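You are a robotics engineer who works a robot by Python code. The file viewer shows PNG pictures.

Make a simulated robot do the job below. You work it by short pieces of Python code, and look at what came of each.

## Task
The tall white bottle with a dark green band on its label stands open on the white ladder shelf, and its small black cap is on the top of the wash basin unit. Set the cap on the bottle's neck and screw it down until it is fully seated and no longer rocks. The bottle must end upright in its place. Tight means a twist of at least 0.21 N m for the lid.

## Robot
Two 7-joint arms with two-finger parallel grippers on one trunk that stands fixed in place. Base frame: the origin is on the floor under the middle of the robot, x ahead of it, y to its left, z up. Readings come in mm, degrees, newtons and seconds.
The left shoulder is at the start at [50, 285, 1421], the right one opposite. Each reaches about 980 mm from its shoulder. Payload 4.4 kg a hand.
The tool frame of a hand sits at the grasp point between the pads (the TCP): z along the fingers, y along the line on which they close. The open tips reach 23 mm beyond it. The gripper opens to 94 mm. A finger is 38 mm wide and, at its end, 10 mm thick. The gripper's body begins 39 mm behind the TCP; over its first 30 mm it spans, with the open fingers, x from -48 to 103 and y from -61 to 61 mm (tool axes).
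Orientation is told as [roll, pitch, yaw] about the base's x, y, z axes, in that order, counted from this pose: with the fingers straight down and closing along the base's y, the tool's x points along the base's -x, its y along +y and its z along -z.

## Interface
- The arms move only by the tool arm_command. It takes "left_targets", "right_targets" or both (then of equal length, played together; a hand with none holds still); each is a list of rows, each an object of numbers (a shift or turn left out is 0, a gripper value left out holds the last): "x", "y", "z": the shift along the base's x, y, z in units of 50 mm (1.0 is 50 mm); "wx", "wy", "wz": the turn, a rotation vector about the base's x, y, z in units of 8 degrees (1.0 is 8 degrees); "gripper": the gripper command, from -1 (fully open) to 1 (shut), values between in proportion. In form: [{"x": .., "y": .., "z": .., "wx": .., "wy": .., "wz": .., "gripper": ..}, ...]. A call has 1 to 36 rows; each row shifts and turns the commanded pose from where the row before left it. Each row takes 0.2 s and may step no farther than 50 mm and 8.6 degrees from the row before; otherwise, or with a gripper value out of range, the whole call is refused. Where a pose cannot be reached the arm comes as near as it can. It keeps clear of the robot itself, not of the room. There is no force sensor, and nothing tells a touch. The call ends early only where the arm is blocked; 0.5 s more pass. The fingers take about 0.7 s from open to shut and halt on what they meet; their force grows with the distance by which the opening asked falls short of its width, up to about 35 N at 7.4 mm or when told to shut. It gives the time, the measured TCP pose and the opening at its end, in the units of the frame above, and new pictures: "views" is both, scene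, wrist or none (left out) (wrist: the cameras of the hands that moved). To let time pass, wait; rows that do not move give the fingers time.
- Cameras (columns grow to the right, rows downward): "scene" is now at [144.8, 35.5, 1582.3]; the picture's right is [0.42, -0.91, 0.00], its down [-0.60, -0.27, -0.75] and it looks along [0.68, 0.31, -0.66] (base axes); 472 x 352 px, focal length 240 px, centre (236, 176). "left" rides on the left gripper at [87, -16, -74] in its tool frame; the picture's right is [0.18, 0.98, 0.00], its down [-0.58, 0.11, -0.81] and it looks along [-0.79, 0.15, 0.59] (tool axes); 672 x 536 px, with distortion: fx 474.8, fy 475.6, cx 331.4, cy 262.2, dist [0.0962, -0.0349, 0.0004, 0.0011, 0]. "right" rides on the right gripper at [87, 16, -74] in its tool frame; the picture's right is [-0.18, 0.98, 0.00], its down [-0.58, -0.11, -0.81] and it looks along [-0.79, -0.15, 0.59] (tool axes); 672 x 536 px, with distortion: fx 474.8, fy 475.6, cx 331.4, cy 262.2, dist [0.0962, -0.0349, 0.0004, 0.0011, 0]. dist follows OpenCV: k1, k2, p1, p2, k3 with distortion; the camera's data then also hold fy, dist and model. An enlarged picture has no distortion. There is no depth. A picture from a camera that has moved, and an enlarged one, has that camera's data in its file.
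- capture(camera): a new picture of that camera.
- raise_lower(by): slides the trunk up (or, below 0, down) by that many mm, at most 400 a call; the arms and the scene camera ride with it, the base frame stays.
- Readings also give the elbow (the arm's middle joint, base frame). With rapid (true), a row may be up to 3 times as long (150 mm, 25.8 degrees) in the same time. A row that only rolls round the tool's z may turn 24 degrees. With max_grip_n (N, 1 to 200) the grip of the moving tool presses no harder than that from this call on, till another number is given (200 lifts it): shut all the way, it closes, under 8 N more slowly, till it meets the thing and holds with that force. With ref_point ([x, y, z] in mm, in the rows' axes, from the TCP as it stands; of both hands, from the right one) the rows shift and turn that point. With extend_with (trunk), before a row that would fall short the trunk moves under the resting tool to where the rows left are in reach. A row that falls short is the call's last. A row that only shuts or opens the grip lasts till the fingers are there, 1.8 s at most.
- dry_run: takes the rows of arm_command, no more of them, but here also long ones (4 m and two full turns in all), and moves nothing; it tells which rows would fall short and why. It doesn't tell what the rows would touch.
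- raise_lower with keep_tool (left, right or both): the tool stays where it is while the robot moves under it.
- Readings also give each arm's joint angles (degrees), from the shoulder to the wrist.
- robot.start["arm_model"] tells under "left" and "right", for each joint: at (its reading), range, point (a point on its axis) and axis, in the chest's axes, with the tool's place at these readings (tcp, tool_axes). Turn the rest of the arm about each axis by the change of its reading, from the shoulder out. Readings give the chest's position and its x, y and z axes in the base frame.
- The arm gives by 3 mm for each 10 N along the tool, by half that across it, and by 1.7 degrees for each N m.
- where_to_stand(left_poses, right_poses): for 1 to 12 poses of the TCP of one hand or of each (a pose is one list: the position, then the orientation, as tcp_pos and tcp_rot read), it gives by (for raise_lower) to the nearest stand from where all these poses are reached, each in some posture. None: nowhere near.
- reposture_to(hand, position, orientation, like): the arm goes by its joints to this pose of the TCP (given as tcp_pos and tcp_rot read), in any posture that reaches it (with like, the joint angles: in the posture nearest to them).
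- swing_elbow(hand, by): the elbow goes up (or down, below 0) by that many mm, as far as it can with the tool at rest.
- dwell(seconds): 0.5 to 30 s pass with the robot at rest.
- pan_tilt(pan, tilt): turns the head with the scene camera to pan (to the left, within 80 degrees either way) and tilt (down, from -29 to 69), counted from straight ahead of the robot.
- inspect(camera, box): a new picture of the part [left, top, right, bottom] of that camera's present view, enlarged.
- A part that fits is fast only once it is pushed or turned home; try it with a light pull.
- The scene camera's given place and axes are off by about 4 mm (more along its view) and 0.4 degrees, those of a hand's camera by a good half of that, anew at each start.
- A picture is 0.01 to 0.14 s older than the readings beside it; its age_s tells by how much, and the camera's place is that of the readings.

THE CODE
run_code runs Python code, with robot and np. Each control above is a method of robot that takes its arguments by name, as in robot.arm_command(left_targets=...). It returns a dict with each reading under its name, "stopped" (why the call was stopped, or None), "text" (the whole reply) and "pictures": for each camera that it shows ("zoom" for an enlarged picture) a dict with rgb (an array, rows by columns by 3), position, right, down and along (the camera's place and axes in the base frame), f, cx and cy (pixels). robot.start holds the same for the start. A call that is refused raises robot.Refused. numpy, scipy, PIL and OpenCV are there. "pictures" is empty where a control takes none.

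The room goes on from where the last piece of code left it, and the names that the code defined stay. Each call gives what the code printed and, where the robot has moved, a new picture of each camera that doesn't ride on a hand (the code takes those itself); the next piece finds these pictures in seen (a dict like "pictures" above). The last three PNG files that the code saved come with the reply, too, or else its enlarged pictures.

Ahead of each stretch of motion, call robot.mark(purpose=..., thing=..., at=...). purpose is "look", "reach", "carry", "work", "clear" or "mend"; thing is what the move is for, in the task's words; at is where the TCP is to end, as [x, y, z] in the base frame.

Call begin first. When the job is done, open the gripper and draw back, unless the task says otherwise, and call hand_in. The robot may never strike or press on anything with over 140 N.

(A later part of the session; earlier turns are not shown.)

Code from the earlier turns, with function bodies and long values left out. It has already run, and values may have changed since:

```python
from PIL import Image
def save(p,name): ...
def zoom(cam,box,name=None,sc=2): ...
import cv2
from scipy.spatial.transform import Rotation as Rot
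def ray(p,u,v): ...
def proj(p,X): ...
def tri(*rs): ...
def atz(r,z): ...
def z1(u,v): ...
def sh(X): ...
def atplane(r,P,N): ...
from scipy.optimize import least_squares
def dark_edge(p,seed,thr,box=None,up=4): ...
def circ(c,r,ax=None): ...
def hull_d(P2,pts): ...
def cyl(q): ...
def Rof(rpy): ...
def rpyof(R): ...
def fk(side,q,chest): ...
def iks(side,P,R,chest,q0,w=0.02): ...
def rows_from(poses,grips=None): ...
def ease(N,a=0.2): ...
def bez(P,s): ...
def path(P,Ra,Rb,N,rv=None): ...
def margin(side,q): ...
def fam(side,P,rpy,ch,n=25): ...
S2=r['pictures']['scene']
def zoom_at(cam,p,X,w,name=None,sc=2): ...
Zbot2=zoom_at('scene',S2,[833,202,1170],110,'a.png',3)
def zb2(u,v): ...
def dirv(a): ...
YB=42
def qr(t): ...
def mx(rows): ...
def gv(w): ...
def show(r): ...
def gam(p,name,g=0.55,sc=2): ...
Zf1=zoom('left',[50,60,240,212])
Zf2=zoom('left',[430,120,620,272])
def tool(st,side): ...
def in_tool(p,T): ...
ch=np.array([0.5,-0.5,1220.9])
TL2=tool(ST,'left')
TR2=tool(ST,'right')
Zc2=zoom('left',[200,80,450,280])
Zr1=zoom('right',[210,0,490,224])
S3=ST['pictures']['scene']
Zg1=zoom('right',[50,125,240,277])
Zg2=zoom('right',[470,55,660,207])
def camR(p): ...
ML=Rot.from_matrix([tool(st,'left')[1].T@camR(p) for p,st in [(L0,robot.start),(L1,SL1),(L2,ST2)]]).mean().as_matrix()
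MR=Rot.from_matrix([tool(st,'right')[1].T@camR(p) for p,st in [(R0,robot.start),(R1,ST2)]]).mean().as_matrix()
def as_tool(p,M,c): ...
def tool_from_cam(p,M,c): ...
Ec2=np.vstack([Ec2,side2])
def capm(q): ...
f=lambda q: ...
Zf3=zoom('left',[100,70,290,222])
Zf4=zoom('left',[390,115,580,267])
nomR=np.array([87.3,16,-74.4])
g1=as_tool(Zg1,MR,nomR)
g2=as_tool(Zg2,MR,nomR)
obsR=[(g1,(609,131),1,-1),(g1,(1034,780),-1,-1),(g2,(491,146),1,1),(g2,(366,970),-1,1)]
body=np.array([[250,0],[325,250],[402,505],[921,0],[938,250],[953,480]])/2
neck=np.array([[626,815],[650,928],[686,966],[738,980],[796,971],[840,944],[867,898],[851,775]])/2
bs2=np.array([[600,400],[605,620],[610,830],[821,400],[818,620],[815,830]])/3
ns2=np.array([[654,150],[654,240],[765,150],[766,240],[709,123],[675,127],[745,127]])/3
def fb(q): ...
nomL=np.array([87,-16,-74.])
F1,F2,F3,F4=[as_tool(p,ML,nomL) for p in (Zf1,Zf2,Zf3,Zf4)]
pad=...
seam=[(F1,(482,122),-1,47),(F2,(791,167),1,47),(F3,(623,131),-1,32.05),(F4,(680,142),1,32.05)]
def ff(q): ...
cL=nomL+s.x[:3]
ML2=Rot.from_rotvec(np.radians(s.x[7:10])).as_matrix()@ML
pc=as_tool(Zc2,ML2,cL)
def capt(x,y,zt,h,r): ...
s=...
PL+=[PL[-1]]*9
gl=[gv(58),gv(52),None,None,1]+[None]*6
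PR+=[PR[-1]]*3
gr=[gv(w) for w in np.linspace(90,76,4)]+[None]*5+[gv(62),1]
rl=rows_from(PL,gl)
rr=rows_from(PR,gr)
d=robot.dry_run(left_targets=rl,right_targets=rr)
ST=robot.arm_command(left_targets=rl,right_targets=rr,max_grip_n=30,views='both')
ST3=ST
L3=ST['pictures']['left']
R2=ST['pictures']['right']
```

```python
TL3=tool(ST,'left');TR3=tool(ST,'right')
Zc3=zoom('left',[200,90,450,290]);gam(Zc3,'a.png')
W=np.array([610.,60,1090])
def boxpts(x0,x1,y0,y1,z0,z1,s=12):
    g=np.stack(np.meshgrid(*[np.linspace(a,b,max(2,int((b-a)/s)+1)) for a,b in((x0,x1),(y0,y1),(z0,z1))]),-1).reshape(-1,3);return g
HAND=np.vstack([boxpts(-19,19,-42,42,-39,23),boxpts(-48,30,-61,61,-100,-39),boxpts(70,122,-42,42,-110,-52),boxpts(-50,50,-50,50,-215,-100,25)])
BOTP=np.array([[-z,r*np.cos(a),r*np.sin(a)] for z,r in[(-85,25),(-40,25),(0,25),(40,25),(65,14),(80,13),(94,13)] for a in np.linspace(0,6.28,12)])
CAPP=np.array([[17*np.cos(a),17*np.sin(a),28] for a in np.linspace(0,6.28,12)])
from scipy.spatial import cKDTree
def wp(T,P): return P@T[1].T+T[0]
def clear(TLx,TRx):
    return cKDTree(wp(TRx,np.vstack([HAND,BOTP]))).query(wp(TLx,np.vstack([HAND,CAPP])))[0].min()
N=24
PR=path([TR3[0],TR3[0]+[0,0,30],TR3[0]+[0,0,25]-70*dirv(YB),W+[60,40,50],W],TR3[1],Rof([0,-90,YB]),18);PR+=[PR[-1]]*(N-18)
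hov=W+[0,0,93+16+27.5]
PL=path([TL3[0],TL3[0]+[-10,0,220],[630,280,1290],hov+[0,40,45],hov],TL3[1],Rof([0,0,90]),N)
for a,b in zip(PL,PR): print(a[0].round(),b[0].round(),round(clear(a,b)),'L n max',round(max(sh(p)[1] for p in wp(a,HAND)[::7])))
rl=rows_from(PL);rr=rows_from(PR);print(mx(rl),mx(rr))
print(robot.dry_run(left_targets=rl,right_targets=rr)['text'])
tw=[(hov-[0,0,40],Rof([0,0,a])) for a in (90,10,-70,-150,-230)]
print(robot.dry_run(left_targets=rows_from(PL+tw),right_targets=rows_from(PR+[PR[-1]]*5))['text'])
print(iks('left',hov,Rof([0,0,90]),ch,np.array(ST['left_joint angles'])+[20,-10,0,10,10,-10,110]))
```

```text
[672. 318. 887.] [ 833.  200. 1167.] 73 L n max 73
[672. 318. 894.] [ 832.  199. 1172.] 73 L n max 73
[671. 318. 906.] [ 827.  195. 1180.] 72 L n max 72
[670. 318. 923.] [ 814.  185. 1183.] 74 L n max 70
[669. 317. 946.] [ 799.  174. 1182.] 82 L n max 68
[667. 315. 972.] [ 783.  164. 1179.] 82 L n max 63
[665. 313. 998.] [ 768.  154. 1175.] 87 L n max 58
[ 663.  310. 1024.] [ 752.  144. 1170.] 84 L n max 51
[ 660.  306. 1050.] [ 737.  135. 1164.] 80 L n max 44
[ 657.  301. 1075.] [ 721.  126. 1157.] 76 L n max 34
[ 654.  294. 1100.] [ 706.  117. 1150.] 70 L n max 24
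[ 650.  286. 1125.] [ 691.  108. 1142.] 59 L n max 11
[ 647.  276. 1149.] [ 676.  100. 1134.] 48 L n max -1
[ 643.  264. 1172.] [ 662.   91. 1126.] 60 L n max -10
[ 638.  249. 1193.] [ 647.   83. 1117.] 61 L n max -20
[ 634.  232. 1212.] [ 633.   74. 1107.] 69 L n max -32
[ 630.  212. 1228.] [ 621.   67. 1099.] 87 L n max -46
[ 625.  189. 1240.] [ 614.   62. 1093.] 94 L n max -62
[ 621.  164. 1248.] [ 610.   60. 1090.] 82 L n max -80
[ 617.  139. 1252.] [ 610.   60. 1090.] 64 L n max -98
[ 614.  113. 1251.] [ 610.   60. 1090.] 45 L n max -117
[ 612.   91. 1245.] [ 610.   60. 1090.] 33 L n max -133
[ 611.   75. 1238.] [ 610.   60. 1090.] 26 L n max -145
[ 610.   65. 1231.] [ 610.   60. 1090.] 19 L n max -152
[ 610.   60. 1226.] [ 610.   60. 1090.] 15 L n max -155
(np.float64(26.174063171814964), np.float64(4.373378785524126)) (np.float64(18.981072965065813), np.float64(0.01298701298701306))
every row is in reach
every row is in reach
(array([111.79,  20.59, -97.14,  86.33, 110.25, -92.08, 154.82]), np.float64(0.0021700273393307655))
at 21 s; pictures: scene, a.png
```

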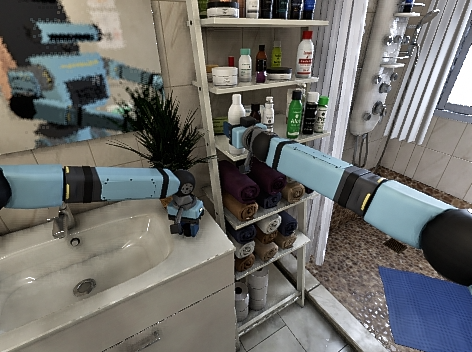

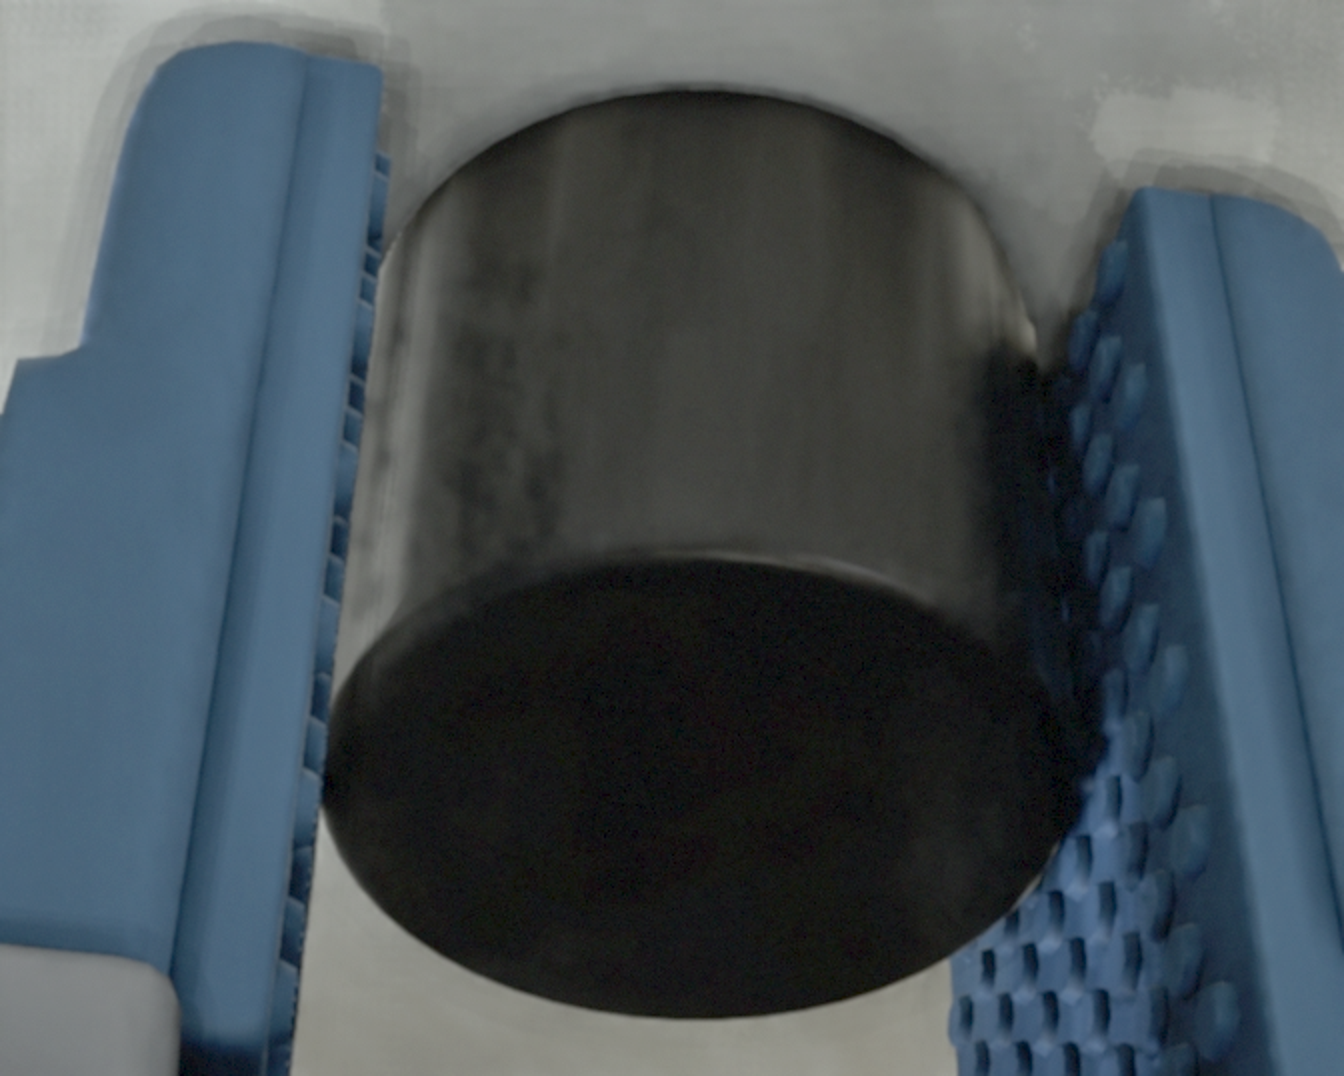

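```python
N=25
PR=path([TR3[0],TR3[0]+[0,0,30],TR3[0]+[0,0,25]-70*dirv(YB),W+[60,40,50],W],TR3[1],Rof([0,-90,YB]),17);PR+=[PR[-1]]*(N-17)
PL=path([TL3[0],TL3[0]+[-10,0,220],[630,280,1290],hov+[0,40,45],hov],TL3[1],Rof([0,0,90]),N)
ya=np.r_[np.zeros(7),ease(N-7)*90]
PL=[PL[0]]+[(p,Rof([0,0,a])) for (p,_),a in zip(PL[1:],ya[1:])]
print([round(clear(a,b)) for a,b in zip(PL,PR)])
rl=rows_from(PL);rr=rows_from(PR);print(mx(rl),mx(rr))
d=robot.dry_run(left_targets=rl,right_targets=rr);print(d['text'])
if 'every row is in reach' in d['text'] and min(clear(a,b) for a,b in zip(PL[:19],PR[:19]))>55:
    robot.mark(purpose='carry',thing='small black cap to the neck of the tall white bottle',at=[float(a) for a in hov])
    ST=robot.arm_command(left_targets=rl,right_targets=rr,views='both')
    print(ST['text']);ST4=ST
    L4=ST['pictures']['left'];R4=ST['pictures']['right'];S4=ST['pictures']['scene'];save(L4,'a.png');save(R4,'b.png')
    Zs5=zoom_at('scene',S4,W+[0,0,95],80,'c.png',3)
```

```text
[73, 73, 72, 71, 76, 77, 76, 74, 71, 78, 81, 79, 79, 89, 97, 92, 95, 101, 87, 74, 60, 43, 32, 26, 19, 15]
(np.float64(25.114145288113924), np.float64(5.844155844155854)) (np.float64(20.093926448040953), np.float64(0.013748483623129906))
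every row is in reach
time: 26.7
left_tcp_pos: [609.9, 59.7, 1226.4]
left_tcp_rot: [0.1, -0.1, 89.8]
left_grip_width: 33.0
left_joint angles: [112.5, 20.3, -98.2, 86.1, 111.0, -91.5, 154.4]
left_elbow: [420.0, 414.8, 1369.6]
right_tcp_pos: [609.5, 59.9, 1088.8]
right_tcp_rot: [47.4, -89.9, -5.1]
right_grip_width: 48.0
right_joint angles: [65.9, 24.4, -81.6, 107.8, -15.5, -39.0, 82.6]
right_elbow: [409.9, -440.5, 1062.6]
left joints allow a turn about the tool's z of: [330.0, -20.0]
right joints allow a turn about the tool's z of: [180.0, -330.0]
trunk travel left (down, up): [-300.0, 263.0]
chest position: [0.6, 0.4, 1221.5]
chest axes: [[1.0, 0.0, -0.0004], [0.0, 1.0, 0.0], [0.0004, 0.0, 1.0]]
head pan, tilt: [15.0, 30.0]
at 27 s; pictures: scene, a.png, b.png, c.png
```

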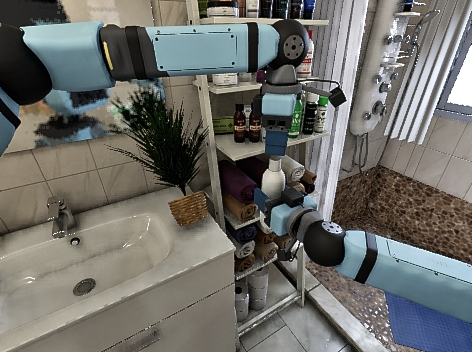

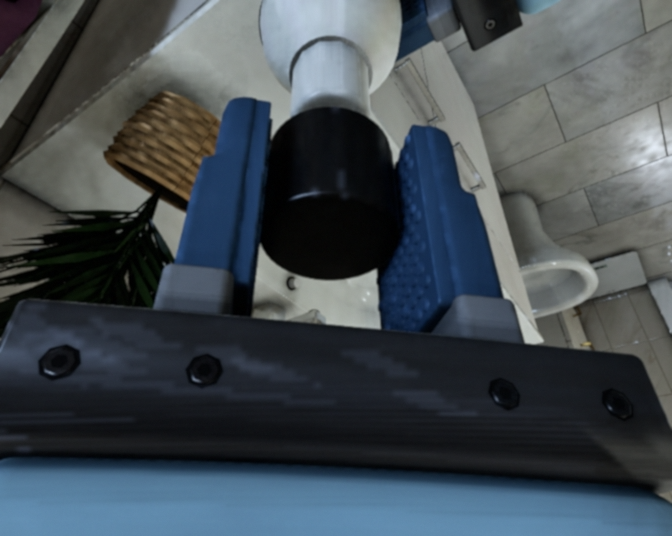

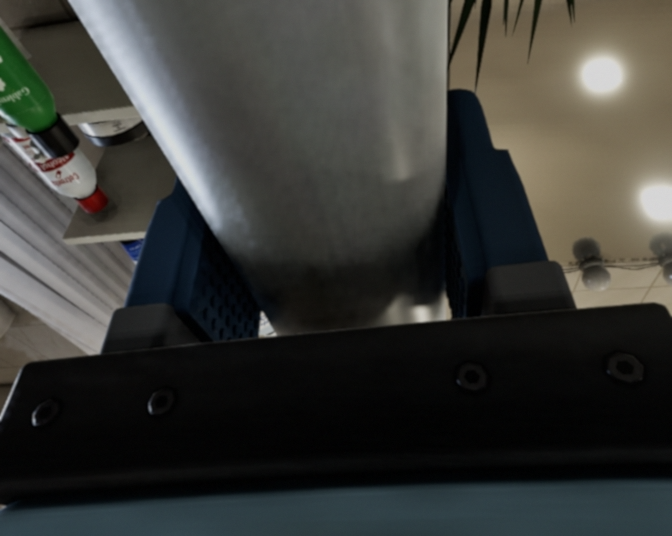

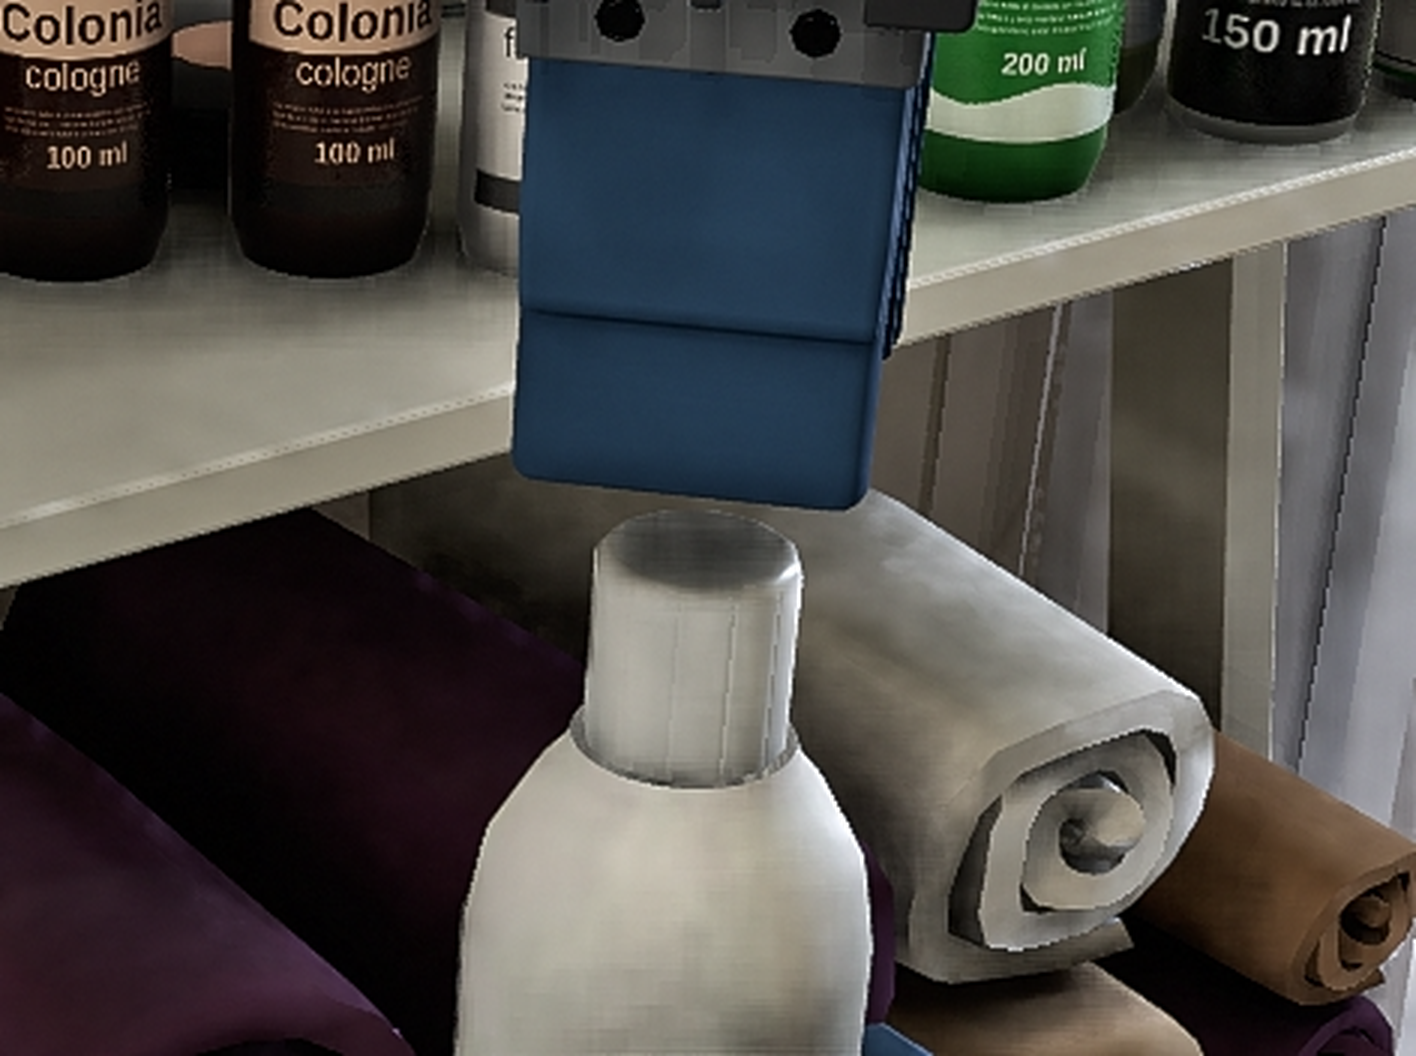

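```python
S5=robot.capture(camera='scene');print(S5['text']);S5=S5['pictures']['scene']
Zp1=zoom('scene',[90,70,260,250],'a.png',3)
Zp2=zoom('left',[0,40,280,320]);gam(Zp2,'b.png',0.7,2)
ims=[S2,seen_prev] if 'seen_prev' in globals() else [S2,S3,ST3['pictures']['scene'],S4,S5]
Image.fromarray(np.hstack([p['rgb'][70:250,95:225] for p in ims])).resize((130*len(ims)*3,540),Image.LANCZOS).save('c.png')
```

```text
taken
at 27 s; pictures: a.png, b.png, c.png
```

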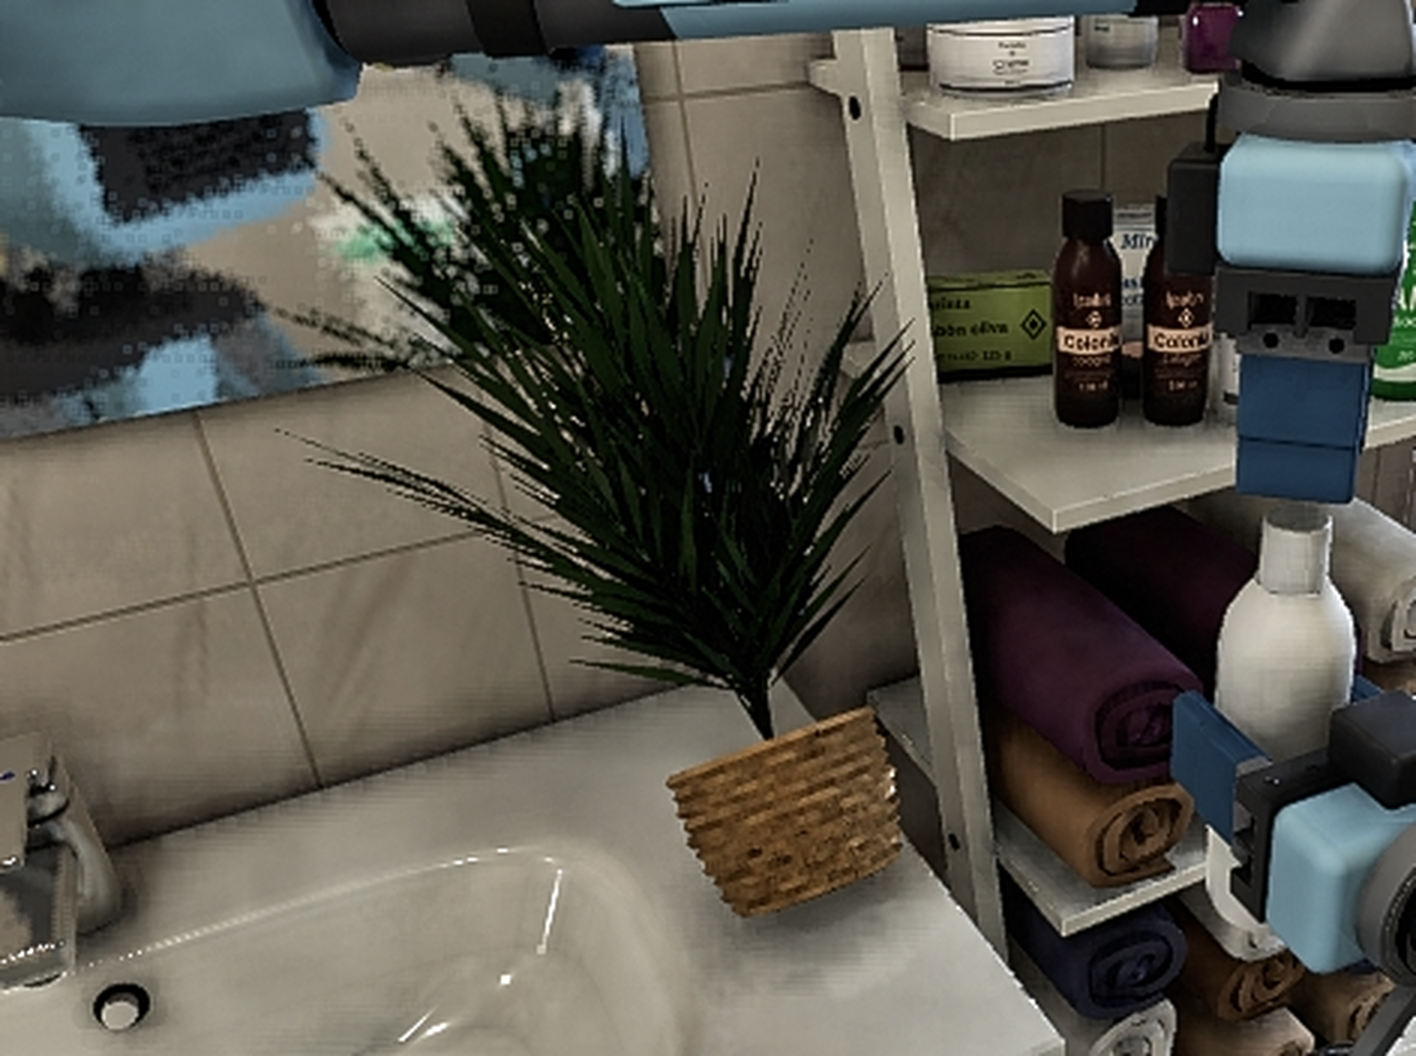

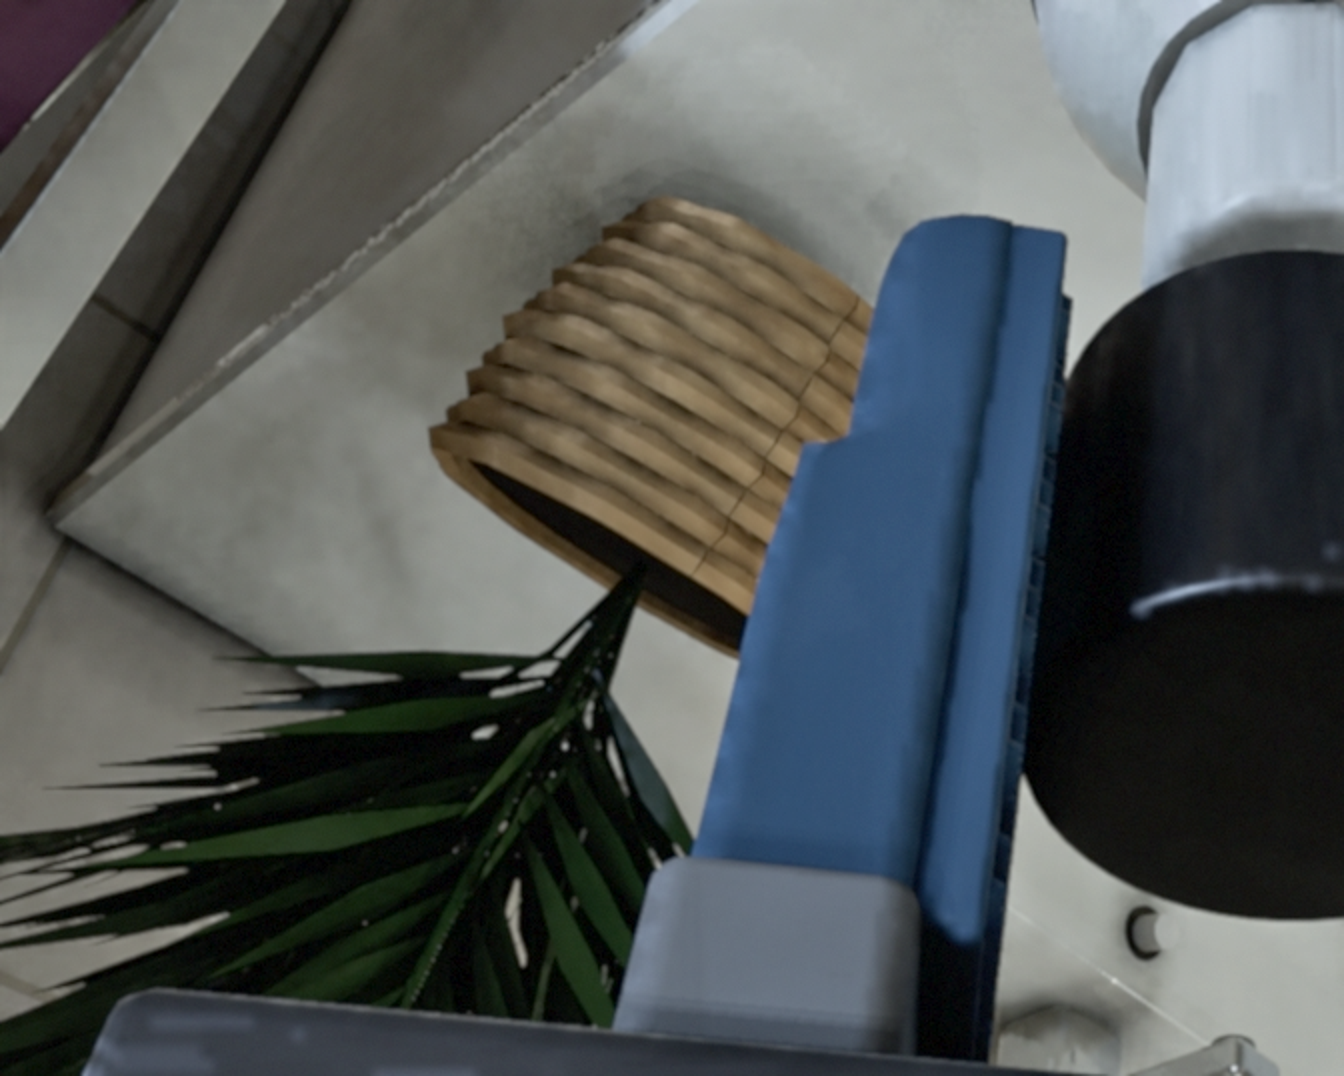

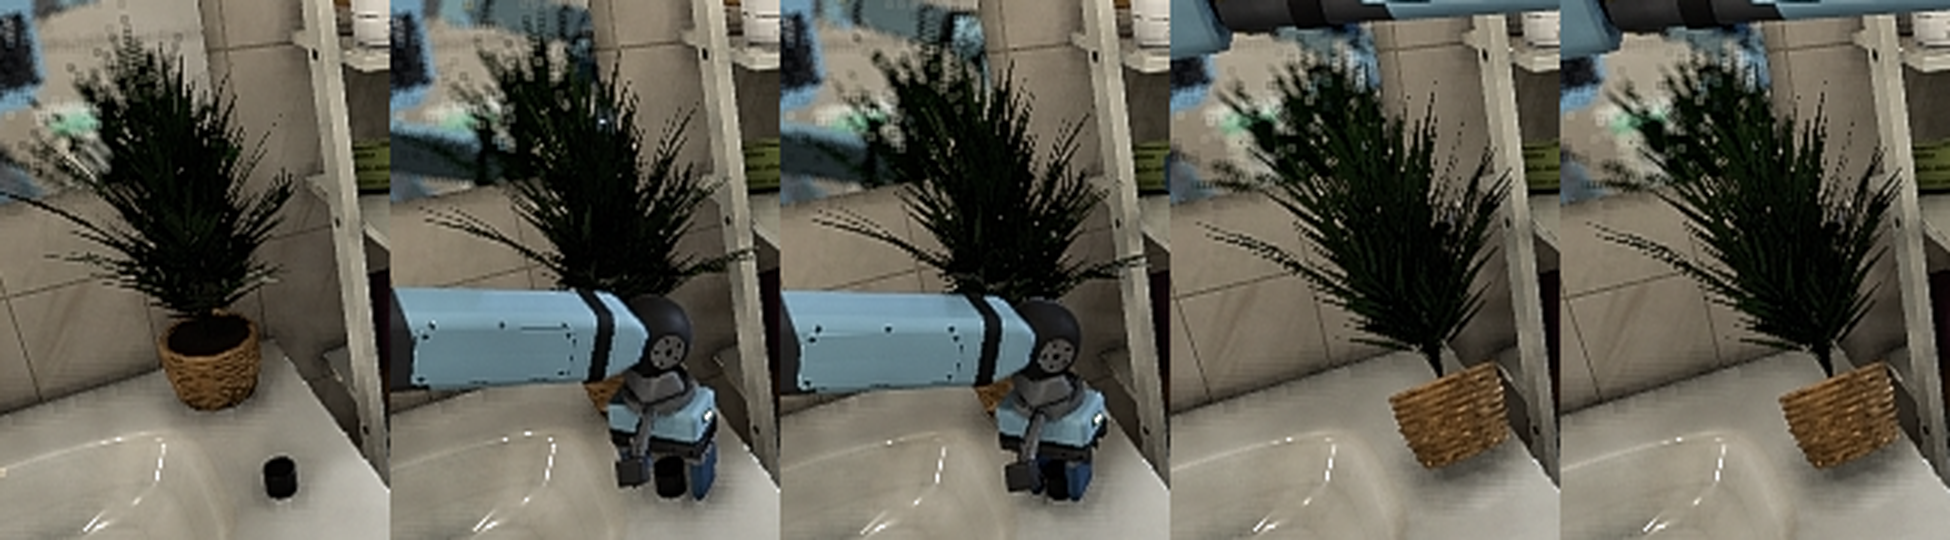

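```python
Zp3=zoom('scene',[150,170,230,230])
Zn1=zoom('left',[245,0,425,144]);gam(Zn1,'a.png',0.8)
Zc4=zoom('left',[200,90,450,290]);gam(Zc4,'b.png')
Zn2=zoom('scene',[250,135,310,180],'c.png',3)
print(np.abs(Zc4['rgb'].astype(int)-Zc3['rgb']).mean())
```

```text
20.30681868472296
at 27 s; pictures: a.png, b.png, c.png
```

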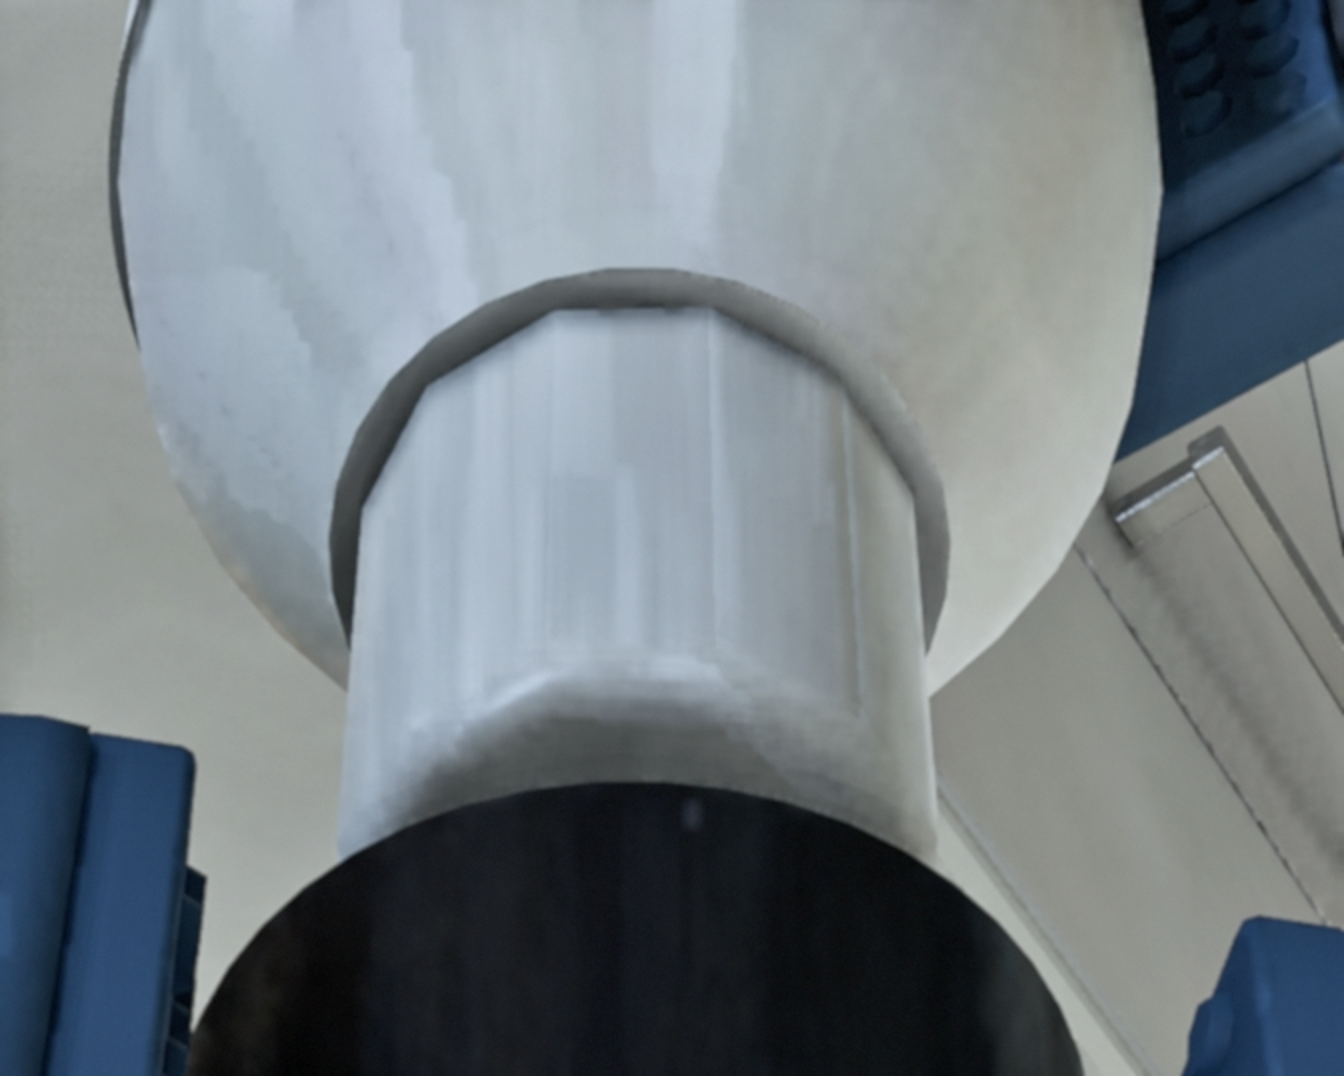

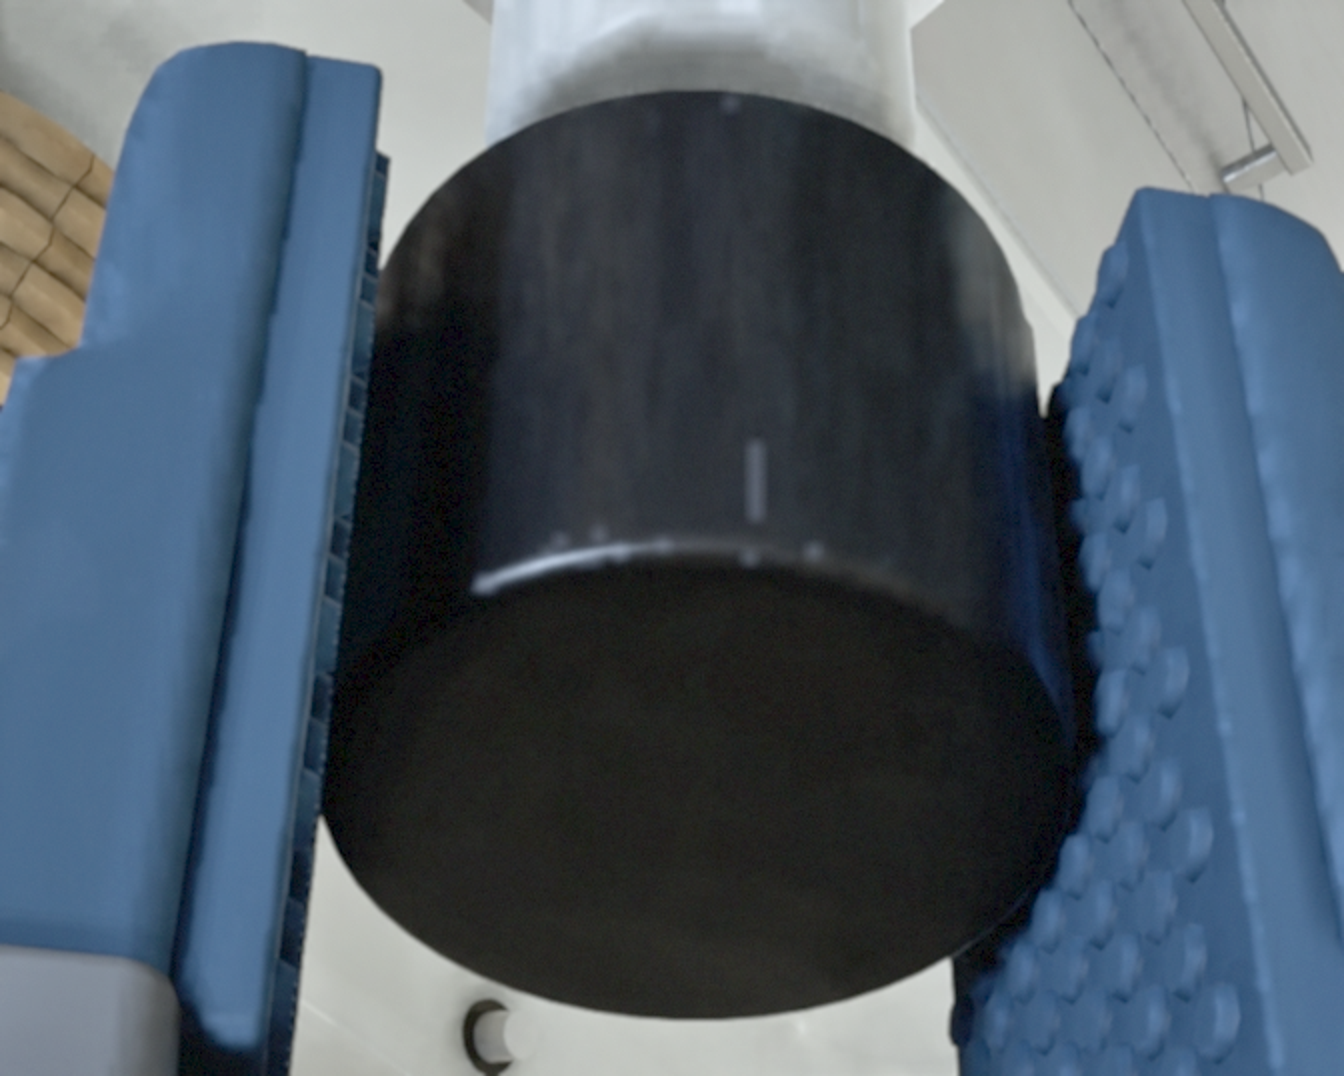

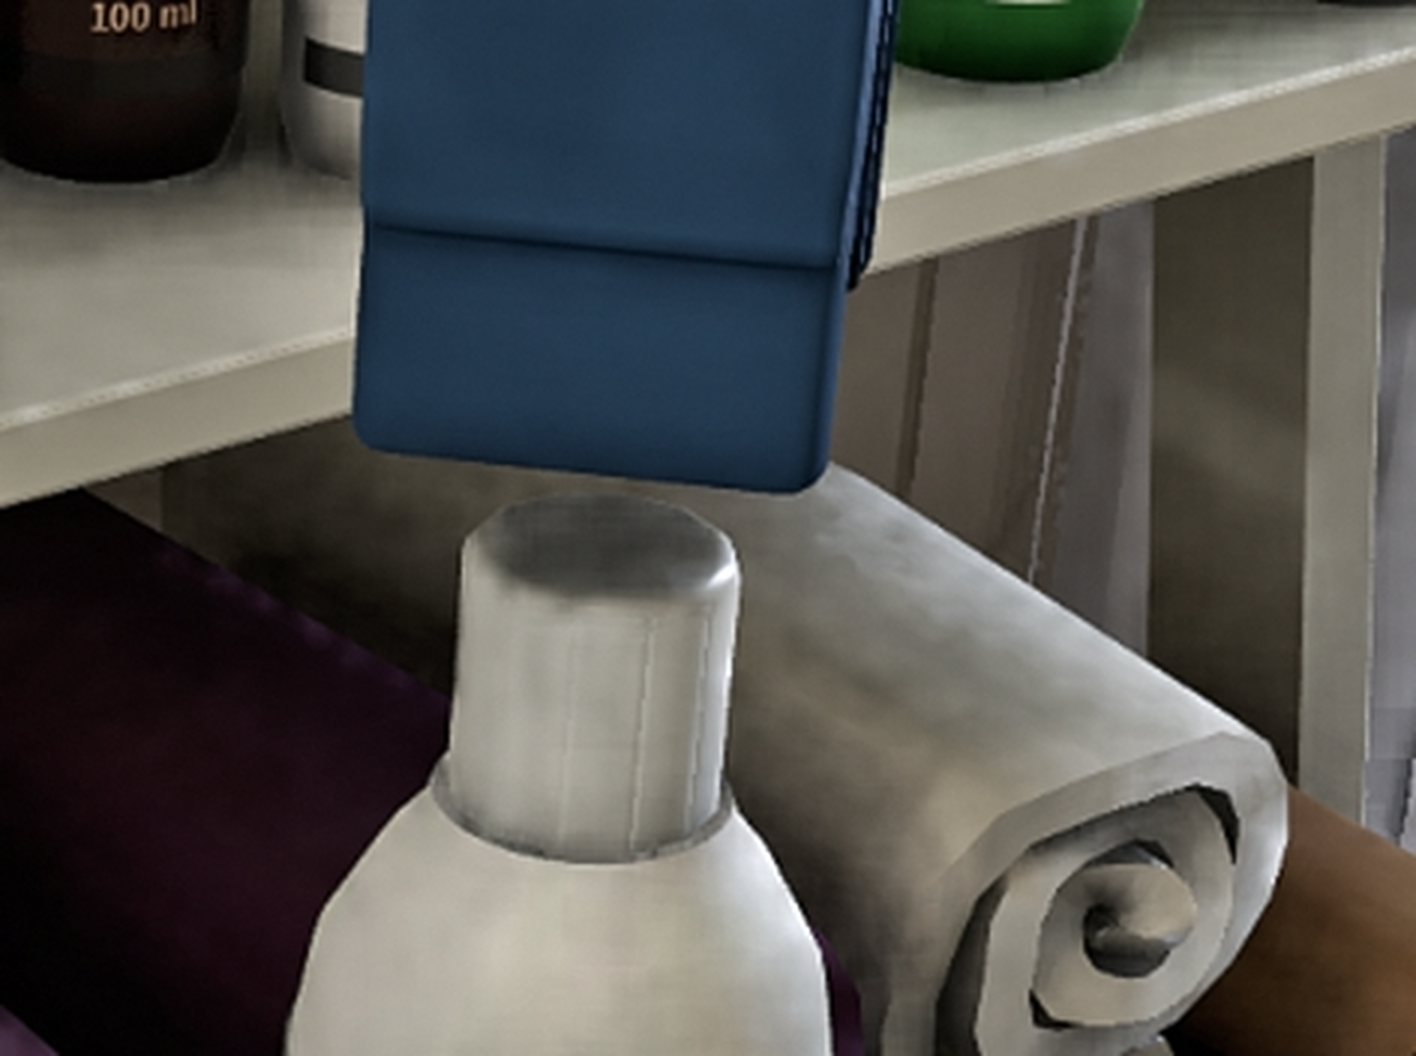

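```python
TL4=tool(ST4,'left');TR4=tool(ST4,'right')
pc=as_tool(Zc4,ML2,cL);pn=as_tool(Zn1,ML2,cL)
Ec4=dark_edge(Zc4,(340,380),75)
Ec4=Ec4[((Ec4[:,1]>425)&(Ec4[:,0]>175)&(Ec4[:,0]<470)&(Ec4[:,1]<515))|((Ec4[:,1]<125)&(Ec4[:,0]>200)&(Ec4[:,0]<500))]
Ec4=np.vstack([Ec4,np.array([[1033,335],[1040,400],[323,810]])/2])
for rr_ in (16.8,17,17.2,17.4):
    s=least_squares(lambda q:hull_d(proj(pc,capt(*q,rr_)),Ec4),[0,0,0,30],loss='soft_l1');print('cap',rr_,s.x,np.median(np.abs(s.fun)))
ps=in_tool(Zn2,TL4)
ring_h=np.array([[346,640],[330,550],[337,490],[356,428],[390,380],[433,338],[486,304],[545,281],[610,268],[678,270],[742,281],[805,312],[858,351],[904,402],[935,468],[949,540],[944,600],[928,650]])/2
neck_h=np.array([[360,520],[350,660],[340,830],[915,510],[926,660],[937,830]])/2
ring_s=np.array([[433,790],[446,813],[480,836],[540,857],[600,864],[660,859],[708,840],[733,812]])/3
neck_s=np.array([[462,560],[456,660],[450,750],[741,580],[733,680],[726,780],[500,511],[560,496],[610,494],[670,503],[715,526]])/3
fing_s=np.array([[362,230],[355,400],[400,453],[580,472],[770,492],[831,430],[846,290]])/3
def fing(w): return np.array([[sx*19,y,z] for sx in(-1,1) for y,z in((17.2,23),(21,23),(23.5,22.6),(25.5,21),(26.5,18.5),(26.5,7),(17.2,-20),(30,-20))])
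def fn(q):
    x,y,zb,zt,Rs,Rn,ox,oz=q
    p2=dict(ps);p2['position']=ps['position']+[ox,0,oz]
    Nk=np.vstack([circ([x,y,zb],Rn),circ([x,y,zt+.7],Rn),circ([x,y,zt],Rn-.7)]);Rg=circ([x,y,zb],Rs)
    return np.r_[hull_d(proj(pn,Rg),ring_h)*.1,hull_d(proj(pn,Nk),neck_h)*.1,hull_d(proj(p2,Rg),ring_s)*.25,hull_d(proj(p2,Nk),neck_s)*.25,hull_d(proj(p2,fing(0)),fing_s)*.25]
s=least_squares(fn,[0,0,70,43,14,12.5,0,0]);print('neck x,y,zbase,ztop,Rring,Rneck,ox,oz',s.x,s.fun)
print('right TCP in left tool',TL4[1].T@(TR4[0]-TL4[0]))
```

```text
cap 16.8 [-5.54  0.8   1.38 36.22] 2.077593206823792
cap 17 [-6.67  1.01  2.3  36.65] 2.0682338305464896
cap 17.2 [-7.78  1.22  3.2  37.06] 2.0679426259358706
cap 17.4 [-8.9   1.43  4.11 37.49] 2.062065063949376
neck x,y,zbase,ztop,Rring,Rneck,ox,oz [ 0.73  0.27 65.13 40.68 13.46 12.1   1.75 -3.2 ] [-0.24 -0.22 -0.17  0.07  0.03  0.07  0.1   0.11  0.17  0.14  0.27  0.09
  0.06  0.1  -0.01  0.01 -0.03 -0.07  0.   -0.05 -0.17  0.09 -0.1  -0.31
  0.12 -0.02 -0.2  -0.19 -0.17 -0.17 -0.27 -0.14  0.42  0.26  0.15 -0.29
 -0.06  0.26  0.03 -0.1   0.01  0.14 -0.09 -0.02 -0.2   0.39  0.28  0.16
  0.54  0.46]
right TCP in left tool [  0.04   0.16 137.6 ]
at 27 s; pictures: none, as the robot has not moved
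```

```python
from scipy.ndimage import map_coordinates,gaussian_filter
def refine(p,pts,cen,rad=4):
    g=gaussian_filter(cv2.cvtColor(p['rgb'],cv2.COLOR_RGB2GRAY).astype(float)**1.0,0.7);out=[]
    for q in pts:
        nn=(q-cen)/np.linalg.norm(q-cen);t=np.linspace(-rad,rad,41)
        v=map_coordinates(g,[q[1]+t*nn[1]-.5,q[0]+t*nn[0]-.5],order=1)
        i=np.argmax(np.abs(np.gradient(v)));out.append(q+t[i]*nn)
    return np.array(out)
a1=np.array([[385,265],[420,205],[480,150],[560,110],[640,93],[700,90],[780,98],[860,124],[930,170],[990,235],[1022,300],[1033,335],[1040,400]])/2
a2=np.array([[324,815],[350,872],[400,924],[470,970],[560,1003],[690,1020],[800,1010],[880,988],[945,959]])/2
Ec4=np.vstack([refine(Zc4,a1,np.array([352,200.])),refine(Zc4,a2,np.array([350,380.]))])
for rr_ in (16.6,16.8,17,17.2):
    s=least_squares(lambda q:hull_d(proj(pc,capt(*q,rr_)),Ec4),[0,0,0,30]);print('cap',rr_,s.x,np.std(s.fun))
print(s.fun)
s=least_squares(lambda q:hull_d(proj(pc,capt(*q,17)),Ec4),[0,0,0,30])
im=Zc4['rgb'].copy();im=np.clip((im/255.)**.55*255,0,255).astype(np.uint8);im=cv2.resize(im,None,fx=2,fy=2)
for u,v in proj(pc,capt(*s.x,17)): cv2.circle(im,(int(u*2),int(v*2)),2,(255,0,0),-1)
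for sy in(-1,1):
    for X in ([18.6,sy*17.15,23],[-18.6,sy*17.15,23]):
        u,v=proj(pc,X);cv2.circle(im,(int(u*2),int(v*2)),4,(255,255,0),-1)
Image.fromarray(im).save('a.png')
```

```text
cap 16.6 [ 2.69 -0.45 -4.34 28.61] 0.813311672327285
cap 16.8 [ 1.65 -0.26 -3.49 28.94] 0.8110734404539851
cap 17 [ 0.61 -0.06 -2.64 29.28] 0.8089236032346855
cap 17.2 [-0.42  0.13 -1.78 29.62] 0.8068608468859444
[-1.56 -0.48  0.53  0.83  0.22  0.32  0.42 -0.33 -0.65 -1.09 -1.26  1.72
  1.1  -0.32  0.68  0.95  0.68 -0.38 -0.78 -0.16 -0.12 -0.37]
at 27 s; pictures: a.png
```

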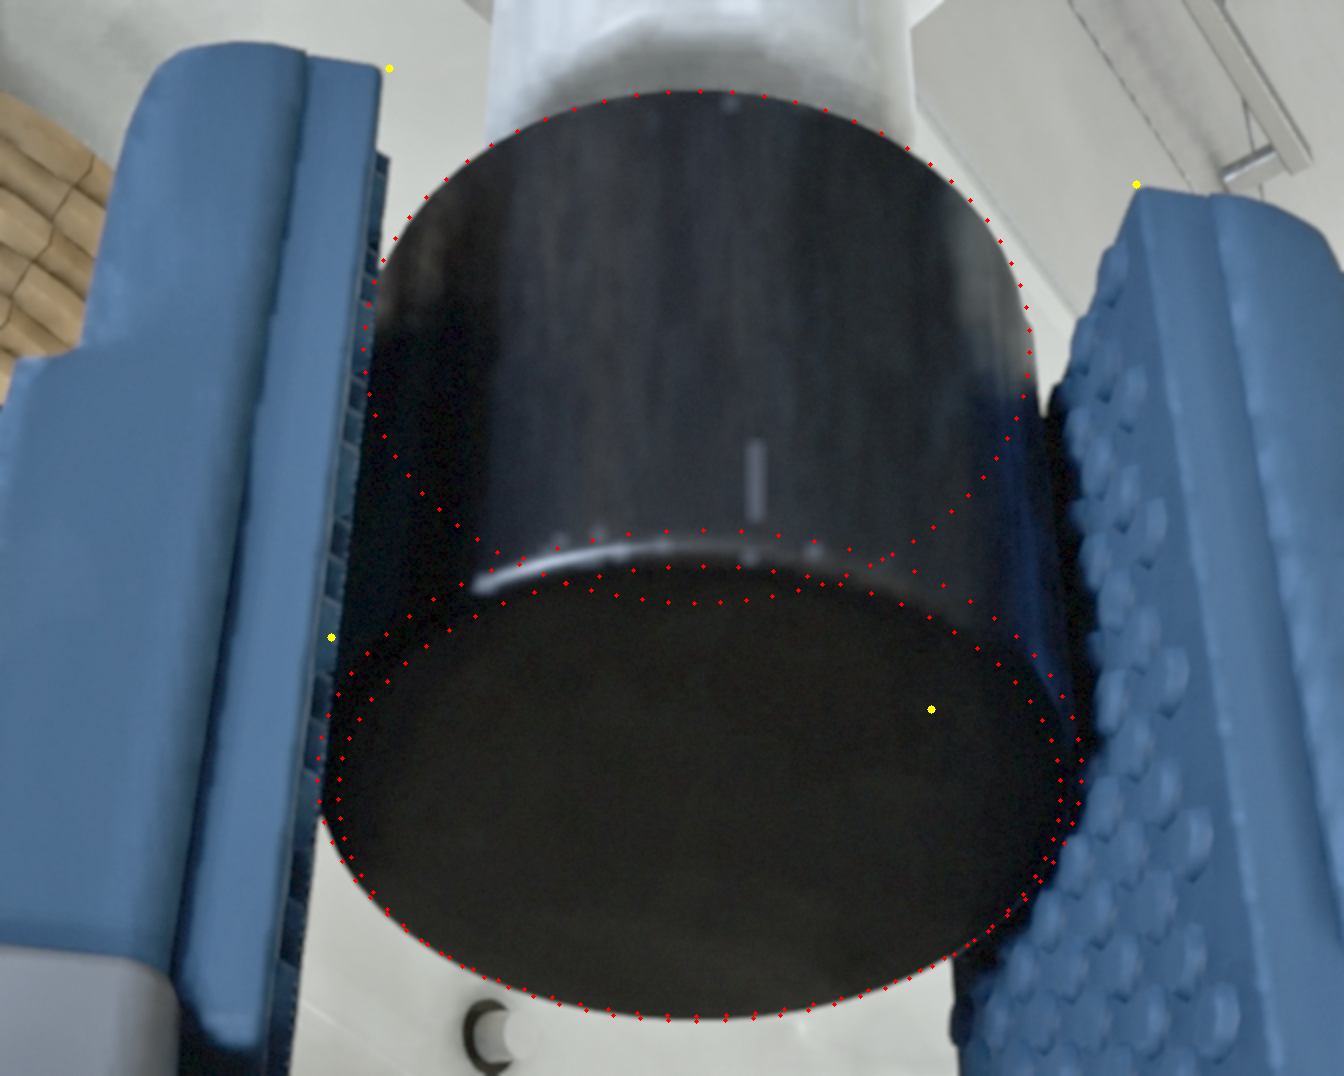

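```python
def rel(side,T,dP,rv=(0,0,0),N=4):
    return rows_from(path([T[0],T[0]+np.array(dP,float)],T[1],None,N,rv=np.radians(rv)))
dxy=TL4[1]@np.array([0.1,0.35,0])
robot.mark(purpose='carry',thing='small black cap onto the neck',at=[610,60,1193.4])
ST=robot.arm_command(left_targets=rel('left',TL4,[dxy[0],dxy[1],-33],N=7),views='both');ST5=ST
def brief(ST):
    print(ST['stopped'],'t',ST['time'],'L',ST['left_tcp_pos'],ST['left_tcp_rot'],ST['left_grip_width'],'j7',ST['left_joint angles'][6],'| R',ST['right_tcp_pos'],ST['right_grip_width'])
brief(ST)
L5=ST['pictures']['left'];save(L5,'a.png')
Zn3=zoom('left',[200,0,500,240]);gam(Zn3,'b.png',0.8)
Zn4=zoom('scene',[250,135,310,180],'c.png',3)
R5=robot.capture(camera='right')['pictures']['right']
for p in (L4,L5): P,R=tool_from_cam(p,ML,nomL);print(P,rpyof(R))
for p in (R2,R4,R5): P,R=tool_from_cam(p,MR,nomR);print(P,np.degrees(Rot.from_matrix(R@Rof([0,-90,YB]).T).as_rotvec()))
```

```text
None t 28.3 L [609.2, 60.3, 1193.6] [0.1, -0.1, 89.8] 33.0 j7 155.0 | R [609.4, 59.9, 1088.8] 48.0
[ 611.07   60.99 1227.23] [ 0.24 -0.11 89.82]
[ 610.57   60.36 1193.83] [ 0.24 -0.18 89.89]
[ 832.21  200.03 1165.71] [-0.04  0.14  0.15]
[ 609.23   60.19 1089.11] [0.09 0.04 0.2 ]
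[ 609.12   60.29 1089.22] [0.09 0.04 0.2 ]
at 28 s; pictures: scene, a.png, b.png, c.png
```

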